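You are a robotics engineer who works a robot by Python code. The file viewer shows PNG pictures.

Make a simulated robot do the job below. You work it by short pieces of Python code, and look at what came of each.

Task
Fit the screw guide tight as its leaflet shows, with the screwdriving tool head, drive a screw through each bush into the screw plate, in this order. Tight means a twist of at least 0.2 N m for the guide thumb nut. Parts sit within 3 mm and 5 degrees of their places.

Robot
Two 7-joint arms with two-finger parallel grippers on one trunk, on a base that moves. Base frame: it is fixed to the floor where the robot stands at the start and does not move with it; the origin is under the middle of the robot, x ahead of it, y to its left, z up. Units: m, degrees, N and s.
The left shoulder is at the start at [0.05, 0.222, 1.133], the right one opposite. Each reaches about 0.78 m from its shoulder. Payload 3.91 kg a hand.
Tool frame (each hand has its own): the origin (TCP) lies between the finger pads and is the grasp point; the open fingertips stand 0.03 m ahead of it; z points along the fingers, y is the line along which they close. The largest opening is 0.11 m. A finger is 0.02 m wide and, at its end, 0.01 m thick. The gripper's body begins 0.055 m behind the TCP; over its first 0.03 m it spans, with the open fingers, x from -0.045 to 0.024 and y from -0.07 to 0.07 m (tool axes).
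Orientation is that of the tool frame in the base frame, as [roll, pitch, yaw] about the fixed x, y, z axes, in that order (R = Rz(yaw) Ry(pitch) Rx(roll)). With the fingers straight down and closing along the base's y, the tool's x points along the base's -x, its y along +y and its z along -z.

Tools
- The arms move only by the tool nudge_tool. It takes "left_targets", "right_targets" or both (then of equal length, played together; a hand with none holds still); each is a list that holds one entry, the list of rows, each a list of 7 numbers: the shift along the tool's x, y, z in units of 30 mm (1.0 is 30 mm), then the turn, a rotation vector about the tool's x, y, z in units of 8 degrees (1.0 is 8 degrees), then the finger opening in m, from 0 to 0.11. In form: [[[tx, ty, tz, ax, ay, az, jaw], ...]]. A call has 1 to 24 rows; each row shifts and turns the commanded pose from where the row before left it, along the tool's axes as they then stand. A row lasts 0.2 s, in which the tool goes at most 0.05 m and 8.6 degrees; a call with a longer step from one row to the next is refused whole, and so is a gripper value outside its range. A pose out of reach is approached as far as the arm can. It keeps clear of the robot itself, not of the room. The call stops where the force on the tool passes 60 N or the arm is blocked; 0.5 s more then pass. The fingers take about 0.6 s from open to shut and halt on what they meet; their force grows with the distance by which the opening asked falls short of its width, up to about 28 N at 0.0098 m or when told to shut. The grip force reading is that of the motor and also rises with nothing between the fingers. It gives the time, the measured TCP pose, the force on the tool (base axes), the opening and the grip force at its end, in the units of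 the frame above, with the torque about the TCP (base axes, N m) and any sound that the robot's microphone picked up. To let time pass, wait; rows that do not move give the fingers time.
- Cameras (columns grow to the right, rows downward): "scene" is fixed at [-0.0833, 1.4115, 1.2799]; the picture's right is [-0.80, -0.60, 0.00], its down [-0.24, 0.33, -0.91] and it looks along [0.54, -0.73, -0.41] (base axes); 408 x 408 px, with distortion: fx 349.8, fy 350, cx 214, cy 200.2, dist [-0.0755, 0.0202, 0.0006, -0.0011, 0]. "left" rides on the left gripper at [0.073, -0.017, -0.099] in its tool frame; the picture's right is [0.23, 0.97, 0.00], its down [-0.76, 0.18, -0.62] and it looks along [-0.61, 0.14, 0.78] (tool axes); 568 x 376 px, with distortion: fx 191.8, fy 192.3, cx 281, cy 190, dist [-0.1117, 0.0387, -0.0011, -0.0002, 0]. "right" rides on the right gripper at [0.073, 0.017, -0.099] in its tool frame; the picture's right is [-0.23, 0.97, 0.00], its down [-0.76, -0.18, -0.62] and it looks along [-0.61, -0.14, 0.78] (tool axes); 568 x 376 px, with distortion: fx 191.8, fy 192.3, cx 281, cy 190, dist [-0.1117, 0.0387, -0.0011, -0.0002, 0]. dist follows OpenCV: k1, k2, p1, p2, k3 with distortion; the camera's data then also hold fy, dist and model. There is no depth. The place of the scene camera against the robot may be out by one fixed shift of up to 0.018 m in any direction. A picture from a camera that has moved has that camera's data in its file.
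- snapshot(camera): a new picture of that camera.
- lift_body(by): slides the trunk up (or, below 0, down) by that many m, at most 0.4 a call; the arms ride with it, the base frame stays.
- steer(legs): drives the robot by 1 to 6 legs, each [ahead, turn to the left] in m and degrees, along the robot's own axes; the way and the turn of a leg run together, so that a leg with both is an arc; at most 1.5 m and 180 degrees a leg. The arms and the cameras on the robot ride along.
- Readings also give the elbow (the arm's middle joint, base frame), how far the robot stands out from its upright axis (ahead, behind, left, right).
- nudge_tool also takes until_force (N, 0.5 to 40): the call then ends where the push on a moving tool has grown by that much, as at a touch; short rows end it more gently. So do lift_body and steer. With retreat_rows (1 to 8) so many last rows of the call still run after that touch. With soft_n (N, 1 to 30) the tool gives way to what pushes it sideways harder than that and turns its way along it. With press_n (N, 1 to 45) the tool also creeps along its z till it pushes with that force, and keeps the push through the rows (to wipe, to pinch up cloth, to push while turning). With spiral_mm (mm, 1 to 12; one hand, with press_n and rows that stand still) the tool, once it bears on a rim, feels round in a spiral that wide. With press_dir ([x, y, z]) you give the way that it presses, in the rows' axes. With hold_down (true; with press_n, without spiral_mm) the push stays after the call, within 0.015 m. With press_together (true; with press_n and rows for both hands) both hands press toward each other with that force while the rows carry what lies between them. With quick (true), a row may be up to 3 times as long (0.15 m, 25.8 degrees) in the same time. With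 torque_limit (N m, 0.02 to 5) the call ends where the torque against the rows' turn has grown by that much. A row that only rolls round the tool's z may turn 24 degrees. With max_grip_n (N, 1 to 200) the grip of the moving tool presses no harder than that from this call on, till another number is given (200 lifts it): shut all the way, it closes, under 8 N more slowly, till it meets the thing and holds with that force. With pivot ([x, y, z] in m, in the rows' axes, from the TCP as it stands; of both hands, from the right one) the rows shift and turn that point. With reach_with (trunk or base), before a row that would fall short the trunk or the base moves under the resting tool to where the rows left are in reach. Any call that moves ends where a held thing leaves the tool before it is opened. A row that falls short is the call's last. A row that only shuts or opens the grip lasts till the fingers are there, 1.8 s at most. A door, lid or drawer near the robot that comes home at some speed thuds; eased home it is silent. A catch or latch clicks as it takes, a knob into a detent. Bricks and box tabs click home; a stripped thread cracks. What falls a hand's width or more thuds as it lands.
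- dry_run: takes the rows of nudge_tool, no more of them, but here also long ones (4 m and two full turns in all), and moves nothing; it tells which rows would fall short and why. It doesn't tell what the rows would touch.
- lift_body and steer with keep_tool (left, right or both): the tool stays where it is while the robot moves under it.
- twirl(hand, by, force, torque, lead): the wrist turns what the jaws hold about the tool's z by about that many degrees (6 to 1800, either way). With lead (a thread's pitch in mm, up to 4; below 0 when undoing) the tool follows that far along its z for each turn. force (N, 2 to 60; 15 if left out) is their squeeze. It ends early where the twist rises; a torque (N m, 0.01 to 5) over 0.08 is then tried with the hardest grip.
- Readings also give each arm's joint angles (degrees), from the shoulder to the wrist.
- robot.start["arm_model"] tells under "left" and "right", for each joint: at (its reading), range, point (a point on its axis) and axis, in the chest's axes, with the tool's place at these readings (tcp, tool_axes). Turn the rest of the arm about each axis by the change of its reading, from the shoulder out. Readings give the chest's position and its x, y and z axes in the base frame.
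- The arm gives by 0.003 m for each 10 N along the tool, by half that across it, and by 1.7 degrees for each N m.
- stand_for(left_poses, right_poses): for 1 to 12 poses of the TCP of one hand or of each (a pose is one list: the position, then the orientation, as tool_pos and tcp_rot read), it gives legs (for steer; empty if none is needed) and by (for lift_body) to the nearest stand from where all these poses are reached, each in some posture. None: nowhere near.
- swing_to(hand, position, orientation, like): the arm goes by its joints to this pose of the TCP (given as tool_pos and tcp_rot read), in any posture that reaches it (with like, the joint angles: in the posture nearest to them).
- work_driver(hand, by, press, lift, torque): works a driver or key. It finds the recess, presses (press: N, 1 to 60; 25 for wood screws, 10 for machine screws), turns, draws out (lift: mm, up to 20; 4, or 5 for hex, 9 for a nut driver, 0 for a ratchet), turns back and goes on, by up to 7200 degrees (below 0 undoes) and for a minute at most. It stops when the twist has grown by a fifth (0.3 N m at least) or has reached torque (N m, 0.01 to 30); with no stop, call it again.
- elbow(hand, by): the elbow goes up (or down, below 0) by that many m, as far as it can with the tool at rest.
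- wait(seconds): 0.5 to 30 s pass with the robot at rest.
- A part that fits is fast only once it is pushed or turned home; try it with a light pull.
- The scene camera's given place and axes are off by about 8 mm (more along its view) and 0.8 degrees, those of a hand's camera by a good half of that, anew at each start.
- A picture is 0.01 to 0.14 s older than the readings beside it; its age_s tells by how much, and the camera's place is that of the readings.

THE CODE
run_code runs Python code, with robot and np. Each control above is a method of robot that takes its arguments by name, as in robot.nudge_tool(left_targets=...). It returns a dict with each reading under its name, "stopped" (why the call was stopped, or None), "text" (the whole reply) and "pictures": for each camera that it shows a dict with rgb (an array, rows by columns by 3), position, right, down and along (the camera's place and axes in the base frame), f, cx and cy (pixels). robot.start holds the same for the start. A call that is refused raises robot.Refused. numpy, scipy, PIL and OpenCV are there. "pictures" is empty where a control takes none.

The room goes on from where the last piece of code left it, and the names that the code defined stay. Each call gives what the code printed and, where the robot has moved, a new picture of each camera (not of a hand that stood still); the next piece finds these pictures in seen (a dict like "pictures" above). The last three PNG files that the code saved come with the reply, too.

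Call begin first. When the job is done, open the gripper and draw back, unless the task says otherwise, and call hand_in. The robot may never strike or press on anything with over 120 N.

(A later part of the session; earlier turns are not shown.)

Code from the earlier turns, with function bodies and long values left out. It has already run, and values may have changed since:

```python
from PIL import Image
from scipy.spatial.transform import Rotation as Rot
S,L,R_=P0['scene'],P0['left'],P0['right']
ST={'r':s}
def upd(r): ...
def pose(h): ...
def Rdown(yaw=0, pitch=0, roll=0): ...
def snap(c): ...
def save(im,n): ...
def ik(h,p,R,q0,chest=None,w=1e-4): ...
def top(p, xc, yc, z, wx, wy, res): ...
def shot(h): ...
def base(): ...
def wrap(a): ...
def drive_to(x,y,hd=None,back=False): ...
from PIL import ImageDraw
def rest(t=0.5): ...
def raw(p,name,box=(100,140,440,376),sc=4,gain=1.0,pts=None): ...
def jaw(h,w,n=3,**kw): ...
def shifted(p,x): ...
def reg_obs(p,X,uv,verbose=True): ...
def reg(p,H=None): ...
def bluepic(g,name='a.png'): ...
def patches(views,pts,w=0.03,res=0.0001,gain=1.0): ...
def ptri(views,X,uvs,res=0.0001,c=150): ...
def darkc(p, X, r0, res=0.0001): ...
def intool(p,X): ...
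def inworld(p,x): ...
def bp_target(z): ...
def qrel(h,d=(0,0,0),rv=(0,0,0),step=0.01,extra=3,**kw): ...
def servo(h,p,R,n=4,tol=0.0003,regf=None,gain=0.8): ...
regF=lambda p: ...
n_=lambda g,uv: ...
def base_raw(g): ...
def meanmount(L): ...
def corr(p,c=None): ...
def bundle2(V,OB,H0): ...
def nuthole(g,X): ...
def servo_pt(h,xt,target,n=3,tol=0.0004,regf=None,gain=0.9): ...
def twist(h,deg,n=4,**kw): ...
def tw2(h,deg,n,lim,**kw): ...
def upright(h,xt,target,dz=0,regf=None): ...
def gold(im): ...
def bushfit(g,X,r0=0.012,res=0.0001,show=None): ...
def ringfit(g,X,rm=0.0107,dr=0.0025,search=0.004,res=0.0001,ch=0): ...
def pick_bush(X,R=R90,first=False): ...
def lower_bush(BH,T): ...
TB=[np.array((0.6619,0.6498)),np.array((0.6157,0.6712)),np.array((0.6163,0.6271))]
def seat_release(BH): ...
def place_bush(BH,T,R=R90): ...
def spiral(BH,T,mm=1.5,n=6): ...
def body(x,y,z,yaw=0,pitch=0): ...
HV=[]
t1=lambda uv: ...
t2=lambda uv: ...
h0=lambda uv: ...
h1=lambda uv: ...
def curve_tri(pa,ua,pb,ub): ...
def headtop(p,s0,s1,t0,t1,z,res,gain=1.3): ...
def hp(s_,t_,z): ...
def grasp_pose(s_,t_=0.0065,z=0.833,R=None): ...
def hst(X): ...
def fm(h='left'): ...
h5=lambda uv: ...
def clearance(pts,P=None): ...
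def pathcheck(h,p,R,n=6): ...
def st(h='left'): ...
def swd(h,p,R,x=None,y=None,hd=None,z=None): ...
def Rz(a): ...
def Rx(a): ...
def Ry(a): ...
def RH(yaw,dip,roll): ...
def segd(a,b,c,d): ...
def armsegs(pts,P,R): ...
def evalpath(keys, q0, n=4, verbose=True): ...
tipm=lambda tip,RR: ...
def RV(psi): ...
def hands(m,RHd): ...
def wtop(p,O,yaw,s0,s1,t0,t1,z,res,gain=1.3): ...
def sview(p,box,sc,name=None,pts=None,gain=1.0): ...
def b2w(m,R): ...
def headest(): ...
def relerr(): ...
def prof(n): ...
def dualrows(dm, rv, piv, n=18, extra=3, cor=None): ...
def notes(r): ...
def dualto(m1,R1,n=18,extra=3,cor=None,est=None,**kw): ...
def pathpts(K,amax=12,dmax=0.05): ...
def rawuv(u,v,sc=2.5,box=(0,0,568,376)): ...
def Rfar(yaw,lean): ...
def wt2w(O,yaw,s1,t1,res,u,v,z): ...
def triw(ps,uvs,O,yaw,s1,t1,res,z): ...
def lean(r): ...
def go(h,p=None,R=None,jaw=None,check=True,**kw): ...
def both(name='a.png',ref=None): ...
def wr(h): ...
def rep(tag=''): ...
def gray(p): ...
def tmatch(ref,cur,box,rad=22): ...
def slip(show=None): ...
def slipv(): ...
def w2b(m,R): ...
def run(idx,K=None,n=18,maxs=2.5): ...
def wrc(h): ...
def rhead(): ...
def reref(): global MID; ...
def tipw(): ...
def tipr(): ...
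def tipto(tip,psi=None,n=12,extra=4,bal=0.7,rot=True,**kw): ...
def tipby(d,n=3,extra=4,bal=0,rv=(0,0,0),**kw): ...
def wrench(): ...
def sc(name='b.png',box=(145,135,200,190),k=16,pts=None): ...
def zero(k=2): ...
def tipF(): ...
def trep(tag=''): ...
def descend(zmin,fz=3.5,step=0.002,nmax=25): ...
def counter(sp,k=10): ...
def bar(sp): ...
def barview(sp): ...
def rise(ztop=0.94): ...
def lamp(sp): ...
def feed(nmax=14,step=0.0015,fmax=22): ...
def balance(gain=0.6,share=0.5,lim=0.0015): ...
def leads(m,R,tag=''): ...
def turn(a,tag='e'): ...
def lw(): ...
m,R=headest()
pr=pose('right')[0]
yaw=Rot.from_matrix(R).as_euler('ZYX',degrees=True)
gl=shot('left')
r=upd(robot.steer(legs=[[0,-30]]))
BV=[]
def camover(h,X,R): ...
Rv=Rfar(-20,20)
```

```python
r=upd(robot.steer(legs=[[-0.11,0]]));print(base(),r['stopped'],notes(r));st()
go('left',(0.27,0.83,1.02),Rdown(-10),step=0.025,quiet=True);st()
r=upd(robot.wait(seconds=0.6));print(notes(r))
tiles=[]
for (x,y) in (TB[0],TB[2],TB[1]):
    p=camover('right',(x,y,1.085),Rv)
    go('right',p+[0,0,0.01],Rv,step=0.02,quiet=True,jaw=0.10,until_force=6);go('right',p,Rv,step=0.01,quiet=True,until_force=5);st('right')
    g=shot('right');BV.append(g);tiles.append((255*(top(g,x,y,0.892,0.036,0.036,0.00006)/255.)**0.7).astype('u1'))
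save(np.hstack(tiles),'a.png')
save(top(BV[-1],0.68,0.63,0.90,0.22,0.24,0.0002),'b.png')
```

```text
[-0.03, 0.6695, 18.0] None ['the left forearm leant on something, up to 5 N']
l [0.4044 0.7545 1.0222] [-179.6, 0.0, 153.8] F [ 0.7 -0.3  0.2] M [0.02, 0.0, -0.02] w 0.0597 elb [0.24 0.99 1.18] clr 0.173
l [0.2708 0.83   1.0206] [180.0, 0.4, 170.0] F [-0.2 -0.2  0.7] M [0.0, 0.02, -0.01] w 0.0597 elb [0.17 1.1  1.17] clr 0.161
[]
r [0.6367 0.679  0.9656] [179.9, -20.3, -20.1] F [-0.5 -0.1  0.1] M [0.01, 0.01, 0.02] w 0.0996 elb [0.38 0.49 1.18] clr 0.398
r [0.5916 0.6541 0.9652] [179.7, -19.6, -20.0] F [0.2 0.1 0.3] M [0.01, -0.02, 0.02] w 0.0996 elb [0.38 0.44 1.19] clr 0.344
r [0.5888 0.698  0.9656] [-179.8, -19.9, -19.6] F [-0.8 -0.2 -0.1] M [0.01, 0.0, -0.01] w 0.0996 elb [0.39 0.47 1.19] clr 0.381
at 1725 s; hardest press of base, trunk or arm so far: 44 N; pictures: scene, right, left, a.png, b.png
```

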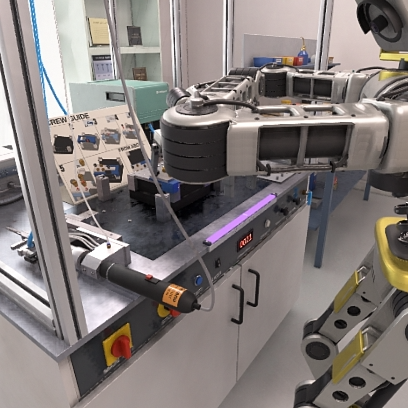

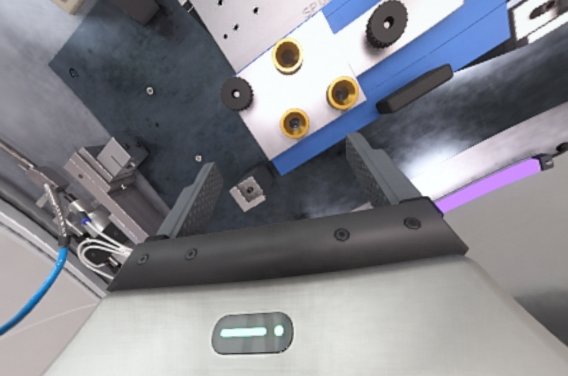

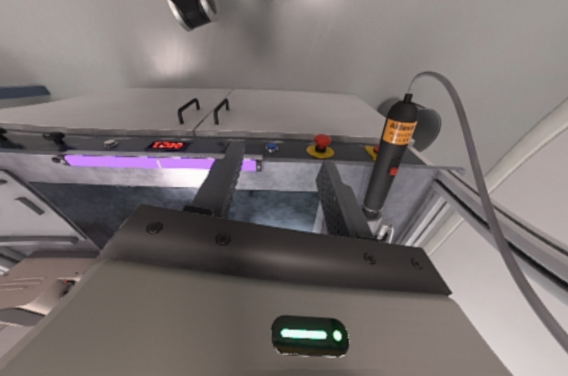

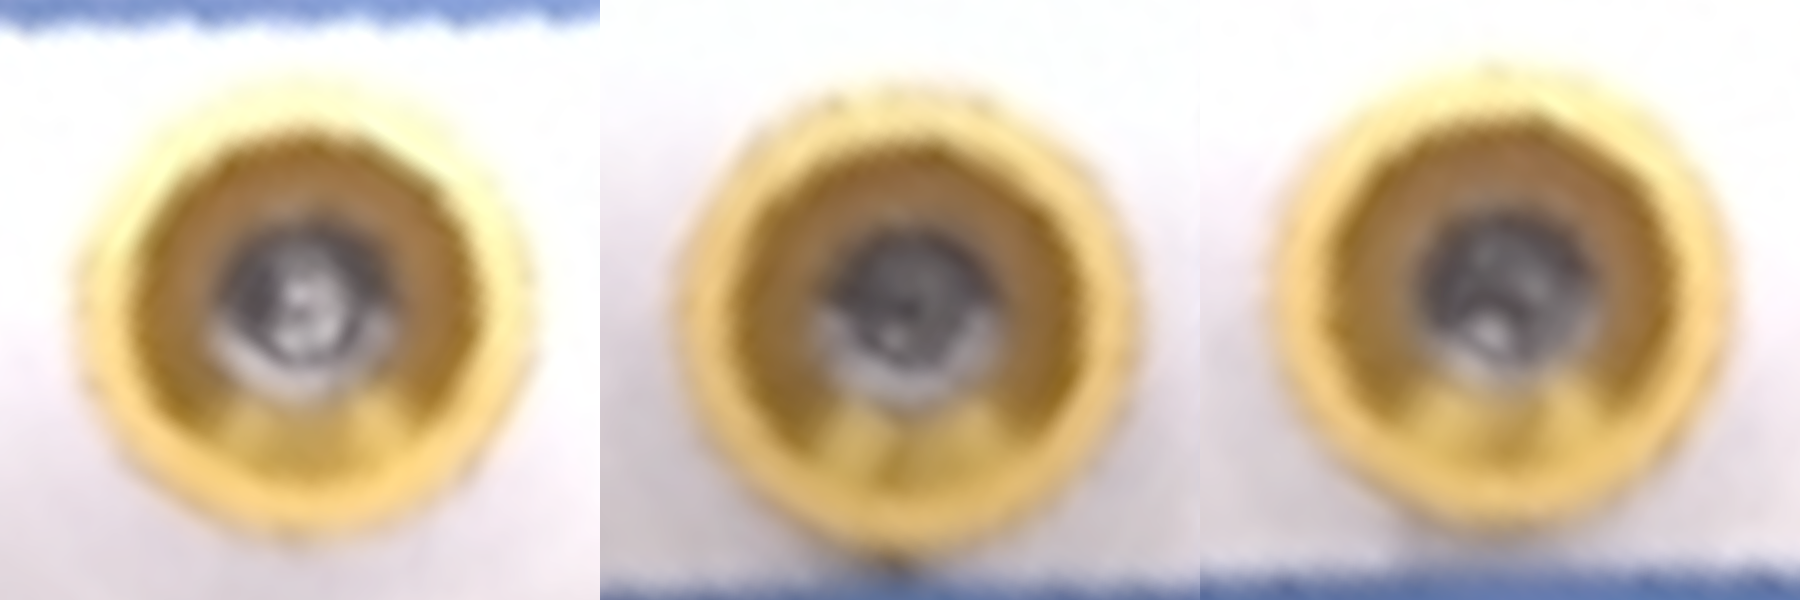

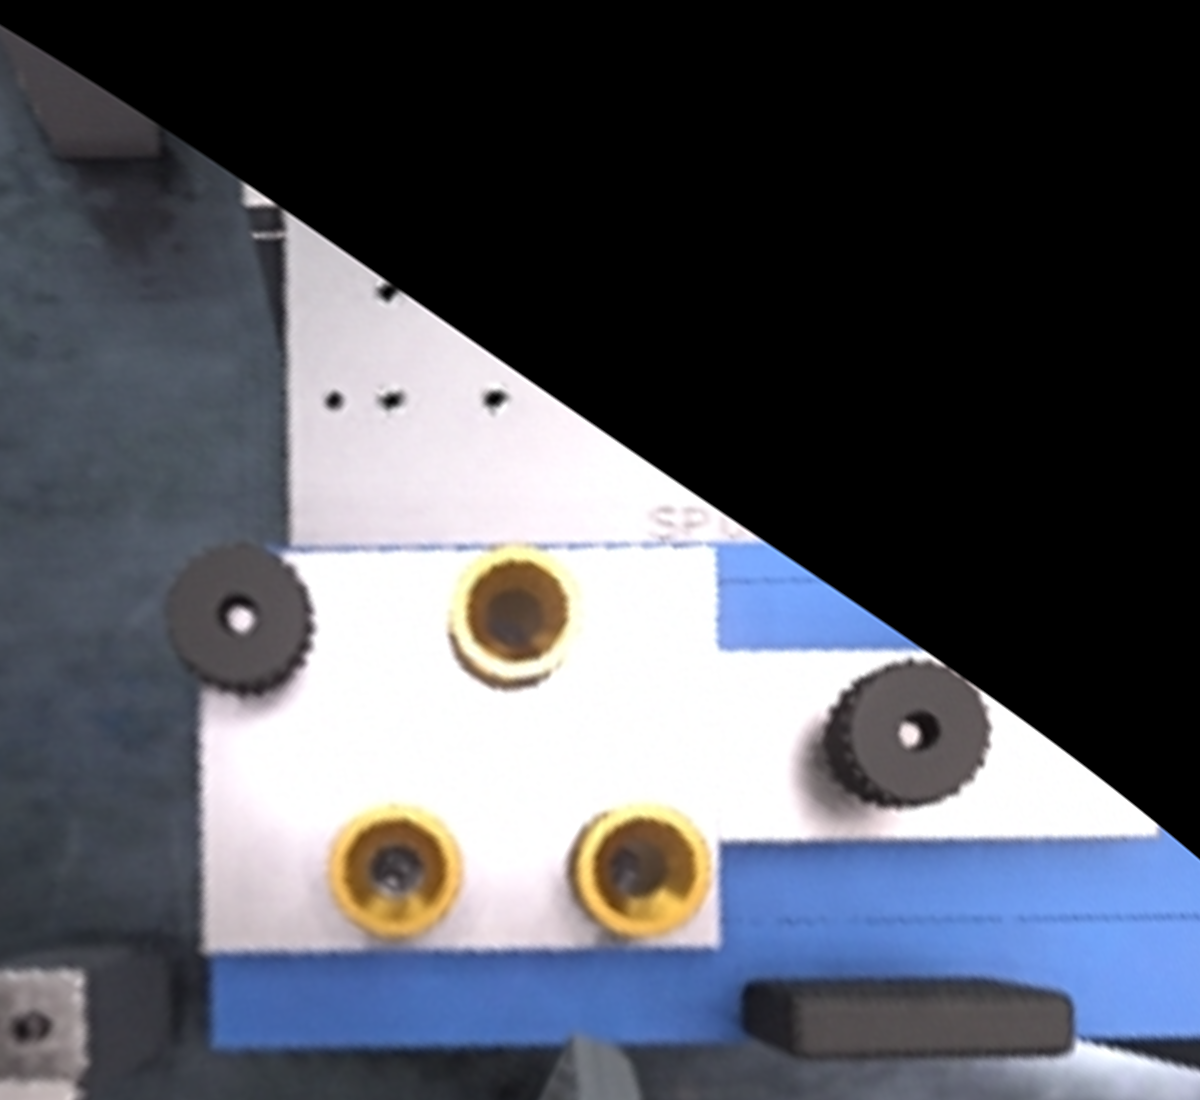

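```python
p,R=pose('right');go('right',p+[-0.02,-0.02,0.08],R,step=0.02,quiet=True)
b=base();pw=np.array([b[0],b[1],1.06])+Rz(b[2])@np.array([0.33,-0.27,0])
go('right',pw,Rfar(b[2]-35,0),step=0.03,quiet=True,jaw=0.11);st('right');print(ST['r']['right_joint angles'])
pw=np.array([b[0],b[1],1.05])+Rz(b[2])@np.array([0.47,-0.02,0])
go('left',pw,Rdown(b[2]-10),step=0.03,quiet=True);st()
r=drive_to(0.076,0.52,-25);print(notes(r));st();st('right')
```

```text
r [0.3628 0.5167 1.0584] [179.9, -0.2, -17.1] F [ 1.  -0.2  1.3] M [-0.01, 0.03, -0.02] w 0.1094 elb [0.27 0.25 1.21] clr 0.188
[103.7, 72.3, -91.4, 129.6, 100.5, -96.4, -87.2]
l [0.4233 0.7967 1.0488] [179.4, -0.2, -171.8] F [ 0.3 -0.1  1.4] M [-0.02, 0.01, 0.0] w 0.0597 elb [0.23 1.   1.2 ] clr 0.164
[0.0748, 0.5225, -26.5] None
[]
l [0.4872 0.2926 1.0488] [179.6, 0.0, 143.8] F [ 0.5 -0.2  0. ] M [0.01, -0.04, 0.03] w 0.0597 elb [0.49 0.58 1.2 ] clr 0.194
r [0.2488 0.1331 1.0584] [179.8, 0.0, -61.3] F [-0.2  0.1  0.2] M [0.0, 0.03, -0.01] w 0.1094 elb [-0.01  0.    1.21] clr 0.109
at 1737 s; hardest press of base, trunk or arm so far: 44 N; pictures: scene, right, left
```

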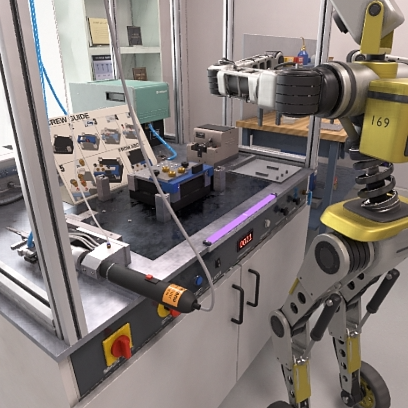

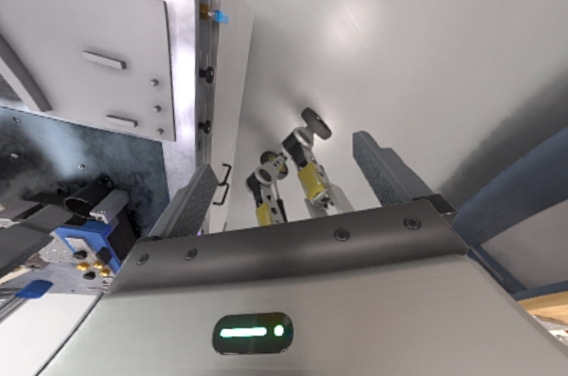

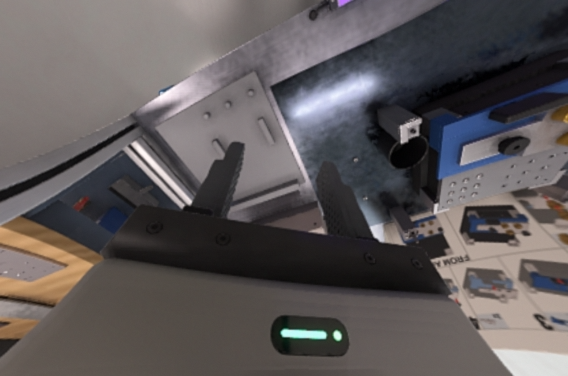

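```python
for p,y in [((0.60,0.55,1.04),-25),((0.58,0.78,1.03),-12),((0.47,0.92,1.01),0),((0.425,1.0,1.0),5)]:
    go('left',p,Rdown(y),step=0.03,quiet=True,jaw=0.07);st();print(ST['r']['left_joint angles'])
r=upd(robot.lift_body(by=-0.09));print(r['chest position'],notes(r))
go('left',(0.4337,1.041,0.90),Rdown(5),step=0.015,quiet=True);st()
g=shot('left');save(wtop(g,(0.4337,1.042),5,-0.11,0.1,-0.1,0.08,0.826,0.00025),'a.png')
```

```text
l [0.5976 0.5549 1.0405] [-179.9, 0.1, 155.1] F [-0.1 -0.1  0.1] M [-0.01, -0.02, -0.01] w 0.0695 elb [0.49 0.82 1.18] clr 0.298
[85.7, 54.0, -76.8, 100.2, 89.2, -99.8, 47.2]
l [0.5832 0.7748 1.0316] [179.9, -0.2, 167.9] F [0.  0.  0.3] M [0.03, -0.02, -0.01] w 0.0695 elb [0.36 0.96 1.19] clr 0.151
[78.8, 91.6, -73.2, 108.7, 92.1, -95.3, 31.5]
l [0.4681 0.9218 1.0051] [-179.9, 0.1, 180.0] F [-0.8  0.3  0.1] M [-0.01, 0.01, 0.01] w 0.0695 elb [0.19 0.99 1.21] clr 0.163
[83.2, 126.6, -85.7, 118.3, 93.1, -86.8, 18.1]
l [0.4254 1.0005 1.0027] [-179.9, 0.1, -175.0] F [ 0.3 -0.1  0.5] M [0.01, -0.02, 0.01] w 0.0695 elb [0.14 0.98 1.21] clr 0.097
[83.6, 136.2, -88.2, 110.3, 93.4, -85.9, 5.4]
[0.0753, 0.5203, 1.0997] []
l [0.4328 1.0422 0.8987] [-179.9, 0.1, -175.1] F [ 0.5 -0.3  0.1] M [-0.01, 0.02, 0.03] w 0.0695 elb [0.15 0.99 1.12] clr 0.056
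at 1748 s; hardest press of base, trunk or arm so far: 44 N; pictures: scene, right, left, a.png
```

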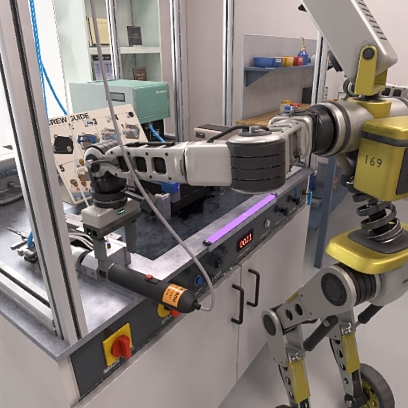

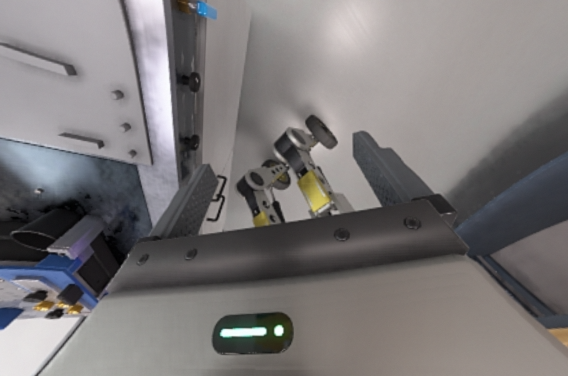

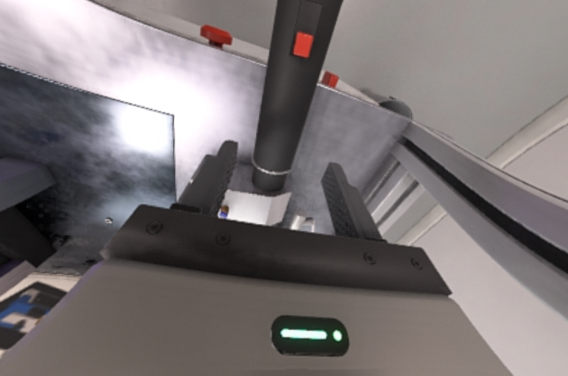

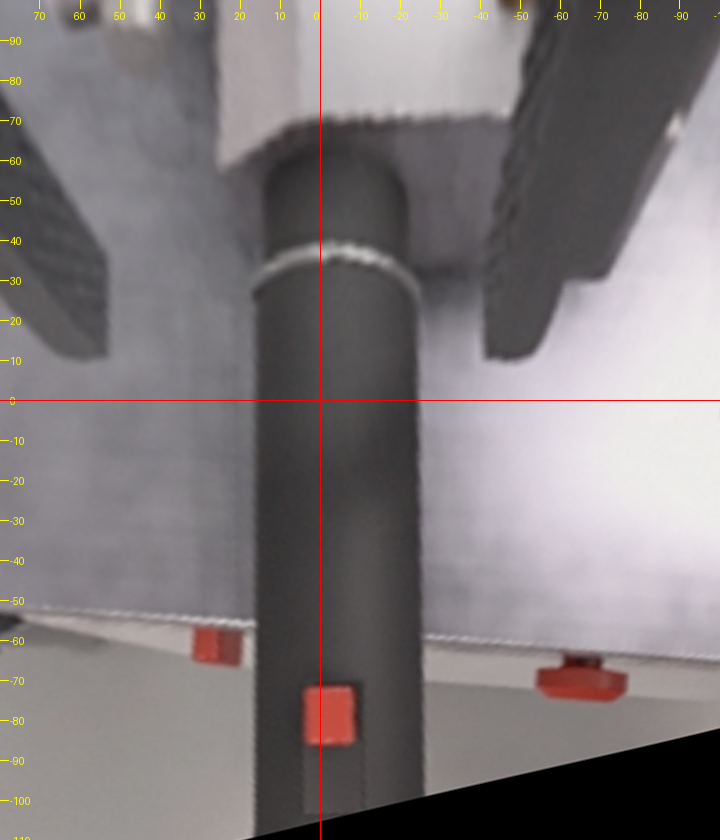

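```python
G0p=np.array([0.436,1.038]);Gf=hp(-0.115,0.088,0)[:2];print(Gf)
v=np.array([0.315,-0.068]);P=Gf+Rz(-8.97)[:2,:2]@v;L=np.linalg.norm(v);off=np.degrees(np.arctan2(v[1],v[0]));hd=[]
for a in np.linspace(0,1,41):
    G=Gf+(G0p-Gf)*a;u=(P-G)/np.linalg.norm(P-G);P=G+u*L;hd.append(np.degrees(np.arctan2(u[1],u[0]))-off)
hd=np.array(hd)[::-1];print(hd[::8].round(1));hdp=-8.97+(hd+8.97)*(5.5+8.97)/(hd[0]+8.97)
go('left',(*G0p,0.885),Rdown(5.5),step=0.01,quiet=True);go('left',(*G0p,0.838),Rdown(5.5),step=0.008,quiet=True,until_force=6);st()
jaw('left',0.0,n=5);GP0=shot('left')
for i in range(3):
    r=qrel('left',(0,0,0.003),step=0.002)
st()
def pushto(a):
    G=G0p+(Gf-G0p)*a;h=np.interp(a,np.linspace(0,1,41),hdp);p,R=pose('left');yaw=wrap(ST['r']['left_tcp_rot'][2]-180)
    Fz=wr('left')[0][2];dz=0.0015 if (Fz>-16.5 and p[2]<0.846) else (-0.001 if p[2]>0.844 and Fz<-18.5 else 0)
    if pathcheck('left',np.r_[G,p[2]],R,3).min()<0.02: raise RuntimeError('post')
    r=qrel('left',np.r_[G-p[:2],dz],rv=(0,0,float(np.clip(h-yaw,-2,2))),step=0.003);st()
    if lean(r): print('lean',lean(r))
    return r
for a in np.linspace(0,1,15)[1:7]:
    r=pushto(a)
    if r['stopped'] or np.linalg.norm(wr('left')[0][:2])>13 or abs(wr('left')[1][2])>0.7: break
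g=shot('left');save(np.hstack([raw(GP0,None,box=(160,100,440,376),sc=3,gain=1.3),raw(g,None,box=(160,100,440,376),sc=3,gain=1.3)]),'a.png')
```

```text
[0.6302 1.1049]
[ 9.2  6.3  3.1 -0.5 -4.5 -9. ]
l [0.4374 1.0392 0.838 ] [-179.9, -0.5, -174.5] F [ 0.3 -0.5 -0.9] M [-0.01, -0.01, -0.02] w 0.0695 elb [0.16 0.99 1.1 ] clr 0.060
left t 1752.0 pos [0.4391, 1.0379, 0.838] rot [-179.9, 0.0, -174.5] F [2.1, -1.8, 0.0] M [-0.12, -0.03, 0.01] w 0.0395 gf 27.8 stop: None
    left joints allow a turn about the tool's z of: [170.0, -170.0] | hardest press of base, trunk or arm so far: 44 N | stops so far: 4
l [0.4371 1.0386 0.839 ] [-179.9, 0.0, -174.7] F [  4.1  -1.2 -19.1] M [0.0, -0.21, -0.07] w 0.0395 elb [0.16 0.99 1.11] clr 0.059
l [0.4472 1.045  0.8396] [180.0, -0.7, -175.0] F [ -5.4   0.6 -15.9] M [-0.03, -0.15, -0.22] w 0.0396 elb [0.17 0.99 1.1 ] clr 0.057
l [0.4632 1.0483 0.8406] [-180.0, -0.8, -175.9] F [ -3.8   0.4 -18.6] M [-0.04, -0.09, -0.11] w 0.0391 elb [0.19 0.99 1.1 ] clr 0.057
l [0.4774 1.0521 0.8403] [179.9, -0.8, -177.0] F [ -4.4   0.8 -18.8] M [0.0, -0.17, -0.1] w 0.0391 elb [0.2  0.99 1.11] clr 0.061
l [0.4908 1.056  0.8411] [179.9, -0.7, -178.1] F [ -5.7   0.4 -16. ] M [-0.05, -0.11, -0.17] w 0.0391 elb [0.22 0.99 1.1 ] clr 0.064
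l [0.5062 1.0638 0.8462] [-179.9, -1.0, -178.9] F [ -4.6   0.8 -19.4] M [-0.02, -0.13, -0.13] w 0.0391 elb [0.24 0.99 1.1 ] clr 0.067
l [0.5202 1.0656 0.8452] [-179.9, -0.7, -179.7] F [ -4.8   0.6 -19. ] M [-0.07, -0.05, -0.28] w 0.0391 elb [0.25 1.   1.1 ] clr 0.070
at 1766 s; hardest press of base, trunk or arm so far: 44 N; pictures: scene, left, a.png
```

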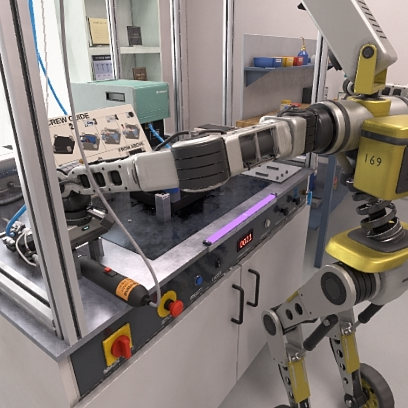

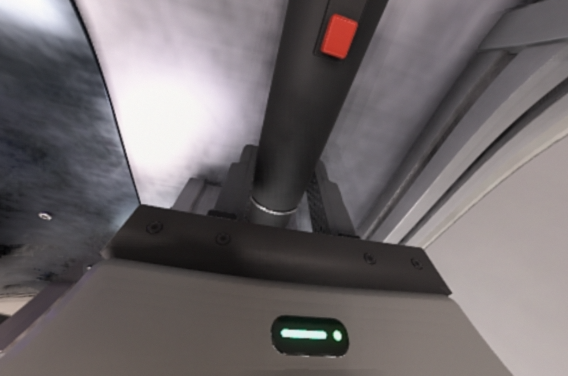

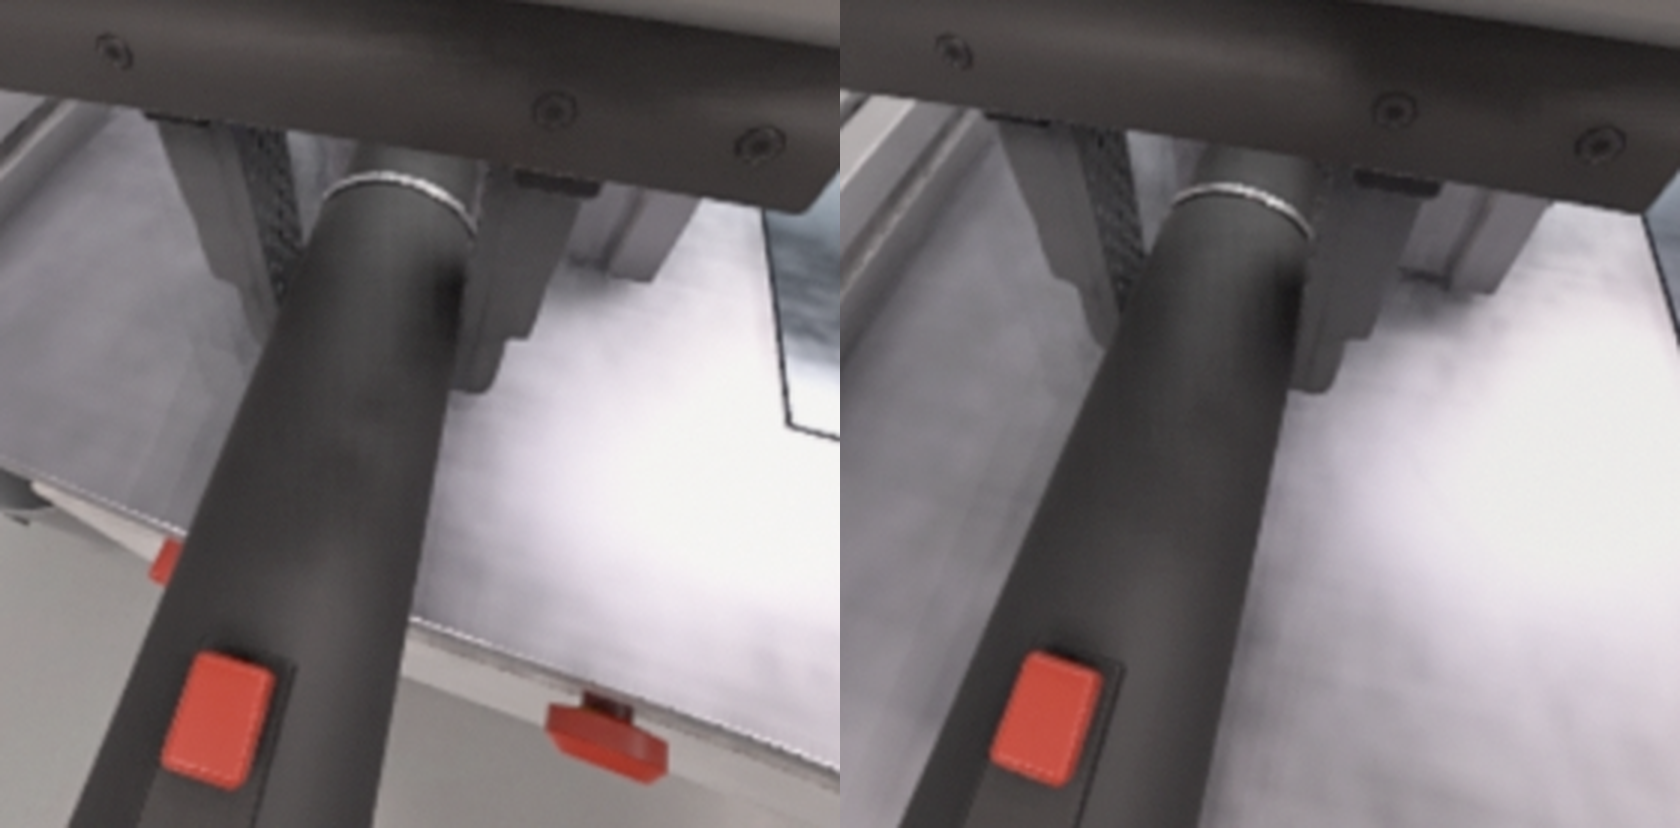

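```python
hdp=hdp+1.0
for a in np.linspace(0,1,15)[7:]:
    r=pushto(a)
    if r['stopped'] or np.linalg.norm(wr('left')[0][:2])>13 or abs(wr('left')[1][2])>0.7: print('HALT');break
print(ST['r']['left_joint angles'])
g=shot('left');save(np.hstack([raw(GP0,None,box=(160,100,440,376),sc=3,gain=1.3),raw(g,None,box=(160,100,440,376),sc=3,gain=1.3)]),'a.png')
```

```text
l [0.5328 1.0696 0.846 ] [179.9, -0.8, 179.8] F [ -4.5   0.1 -19.4] M [-0.06, -0.07, -0.46] w 0.0393 elb [0.26 0.99 1.1 ] clr 0.071
l [0.5462 1.0777 0.8442] [179.9, -0.8, 179.0] F [ -4.2  -0.5 -19.7] M [-0.08, -0.04, -0.58] w 0.0396 elb [0.28 0.99 1.1 ] clr 0.072
l [0.5619 1.0823 0.8439] [179.9, -0.9, 178.3] F [ -5.    0.1 -19.6] M [-0.04, -0.05, -0.43] w 0.0393 elb [0.3  0.99 1.1 ] clr 0.076
l [0.5741 1.0856 0.8436] [-180.0, -0.9, 177.3] F [ -4.7   0.8 -19.2] M [0.03, 0.0, -0.29] w 0.0394 elb [0.31 0.98 1.1 ] clr 0.081
l [0.5878 1.0908 0.8463] [179.9, -0.8, 175.8] F [ -6.    0.6 -14.6] M [-0.18, -0.07, -0.19] w 0.0394 elb [0.33 0.97 1.1 ] clr 0.087
l [0.6018 1.0938 0.8457] [-180.0, -0.6, 174.7] F [ -6.1   1.6 -12.2] M [-0.14, -0.02, -0.25] w 0.0394 elb [0.36 0.96 1.1 ] clr 0.097
l [0.6199 1.1006 0.8475] [-180.0, -0.6, 173.2] F [ -2.9   0.8 -19.5] M [-0.08, -0.06, -0.26] w 0.0394 elb [0.38 0.94 1.09] clr 0.112
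l [0.6301 1.1038 0.8473] [180.0, -0.7, 171.9] F [ -4.9   0.9 -17. ] M [-0.07, 0.04, -0.28] w 0.0396 elb [0.41 0.93 1.08] clr 0.126
[80.1, 80.3, -107.2, 21.5, 114.2, -79.3, -42.5]
at 1781 s; hardest press of base, trunk or arm so far: 44 N; pictures: scene, left, a.png
```

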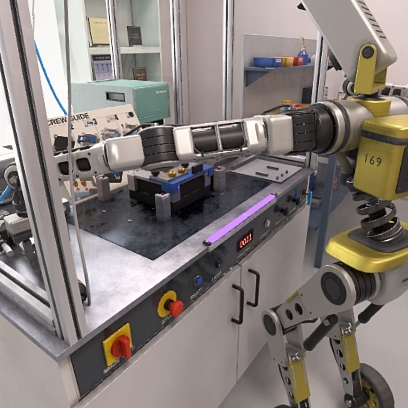

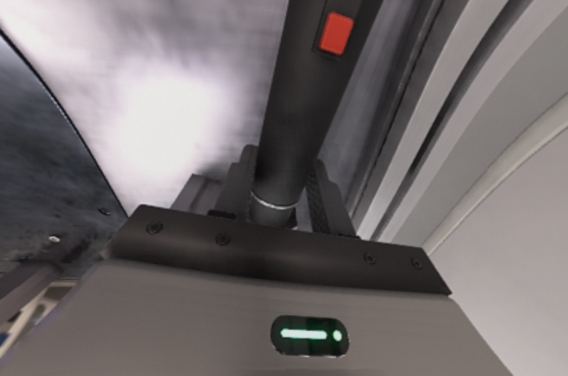

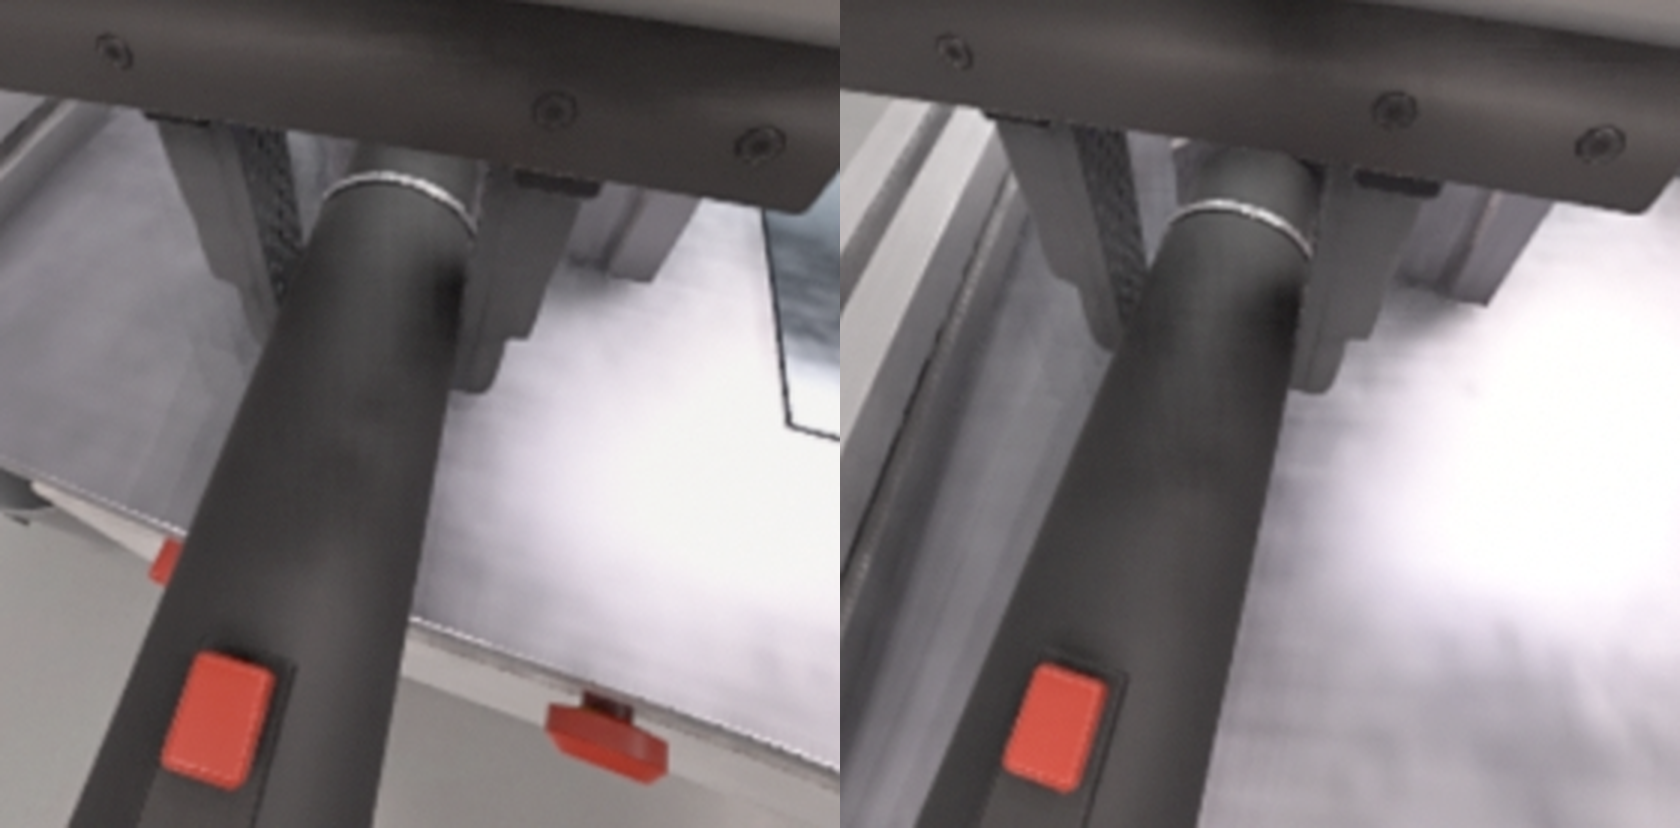

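```python
r=qrel('left',(0.001,0,-0.007),step=0.002);st()
jaw('left',0.07,n=4)
p,R=pose('left')
go('left',p+[-0.004,-0.002,0.06],R,step=0.01,quiet=True,until_force=6);st()
go('left',(0.585,1.04,0.97),Rdown(-9),step=0.02,quiet=True,jaw=0.11);st()
go('left',(0.63,0.99,1.0),Rdown(5,20),step=0.02,quiet=True);st()
g=shot('left')
save(np.hstack([headtop(p,-0.12,0.22,-0.10,0.17,0.848,0.0004) for p in (HV[2],g)]),'a.png')
```

```text
l [0.6299 1.1035 0.8473] [179.8, -0.3, 172.1] F [-0.8  5.6  2.6] M [-0.02, 0.05, -0.31] w 0.0391 elb [0.41 0.93 1.08] clr 0.126
left t 1784.2 pos [0.6288, 1.105, 0.8486] rot [179.9, -0.2, 171.9] F [0.0, 0.2, 0.1] M [0.0, -0.03, 0.01] w 0.0704 gf 0.0 stop: None
    left joints allow a turn about the tool's z of: [130.0, -210.0] | hardest press of base, trunk or arm so far: 44 N | stops so far: 4
l [0.6288 1.1031 0.9018] [179.9, -0.2, 172.4] F [ 0.1 -0.7 -1.1] M [0.07, 0.0, -0.03] w 0.0704 elb [0.39 0.94 1.1 ] clr 0.117
l [0.5829 1.0407 0.97  ] [180.0, 0.0, 171.0] F [-0.4  0.3 -0.4] M [0.0, -0.01, -0.03] w 0.1101 elb [0.31 0.98 1.09] clr 0.105
l [0.6318 0.9879 1.0016] [-180.0, 19.8, -174.7] F [ 0.1 -0.1 -0.7] M [-0.02, -0.02, 0.02] w 0.1101 elb [0.3  0.98 1.08] clr 0.131
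at 1791 s; hardest press of base, trunk or arm so far: 44 N; pictures: scene, left, a.png
```

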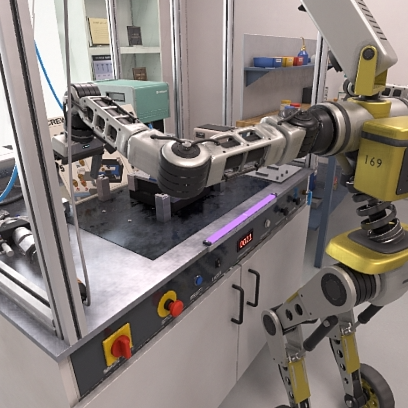

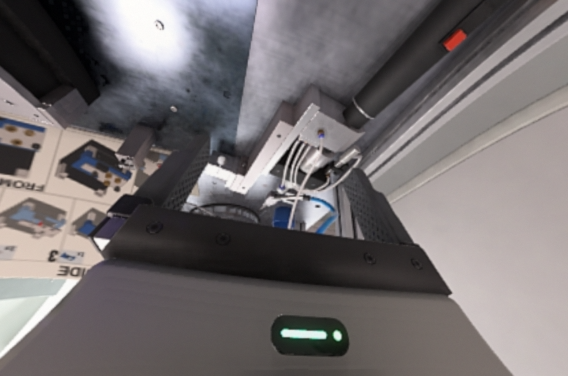

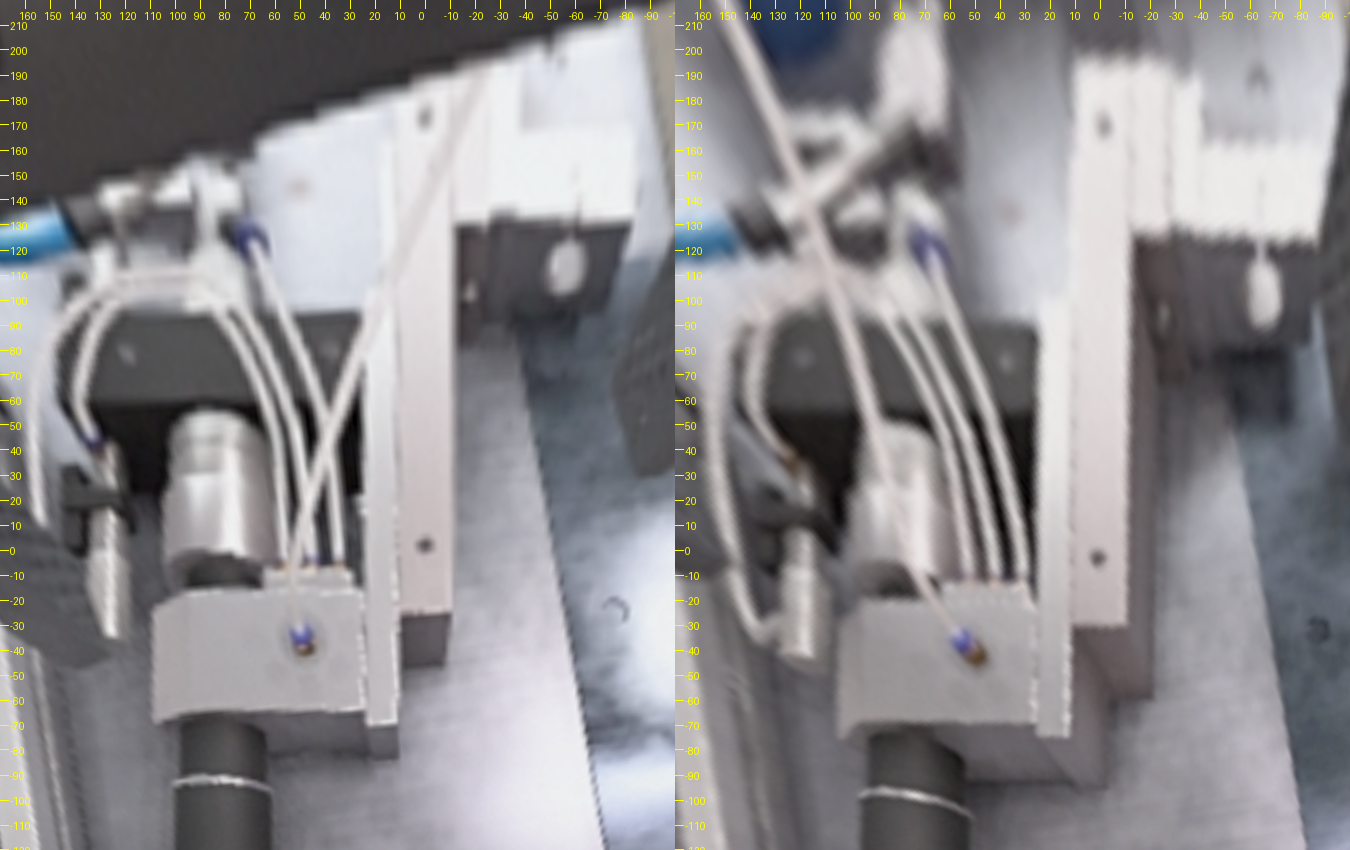

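```python
go('left',(0.58,0.85,1.03),Rdown(-5,5),step=0.03,quiet=True)
go('left',(0.68,0.65,1.02),Rdown(0,0),step=0.03,quiet=True);st()
g=shot('left')
try:
    g=regF(g) or g
except Exception as e: print('reg',e)
if isinstance(g,tuple): g=g[0]
im=Image.fromarray(top(g,0.67,0.62,0.92,0.24,0.26,0.00025));d=ImageDraw.Draw(im)
for x,y in list(TB)+[(0.660,0.699),(0.640,0.580)]:
    u=(0.62+0.13-y)/0.00025;v=(0.67+0.12-x)/0.00025;d.line([(u-8,v),(u+8,v)],fill=(255,0,0));d.line([(u,v-8),(u,v+8)],fill=(255,0,0))
im.save('a.png')
go('left',(0.52,0.60,1.06),Rdown(-15),step=0.03,quiet=True)
r=upd(robot.steer(legs=[[-0.36,0]]));print(base(),r['stopped'],notes(r));st();st('right')
g2=shot('left');raw(g2,'c.png',box=(60,100,500,376),sc=3.5)
sp=snap('scene');save(np.hstack([sview(S,(0,80,330,390),2.8),sview(sp,(0,80,330,390),2.8)]),'b.png')
```

```text
l [0.6794 0.6505 1.0217] [-179.9, 0.0, -179.8] F [0.7 0.7 0.6] M [0.02, 0.03, 0.02] w 0.1101 elb [0.47 0.85 1.15] clr 0.269
reg n 11 shift mm [ 0.4665 -0.7441 -0.0896] deg [-0.009   0.0091 -0.0064] rms px 0.22
[-0.2414, 0.6808, -26.6] None []
l [0.2038 0.7543 1.0598] [179.9, 0.1, 164.6] F [-0.7  0.5  0.3] M [0.04, 0.01, -0.02] w 0.1101 elb [0.14 1.02 1.15] clr 0.219
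r [-0.0704  0.2903  0.9685] [179.8, 0.1, -61.8] F [-0.2 -0.1  0.5] M [0.0, -0.01, -0.01] w 0.1094 elb [-0.32  0.16  1.12] clr 0.465
at 1799 s; hardest press of base, trunk or arm so far: 44 N; pictures: scene, right, left, a.png, c.png, b.png
```

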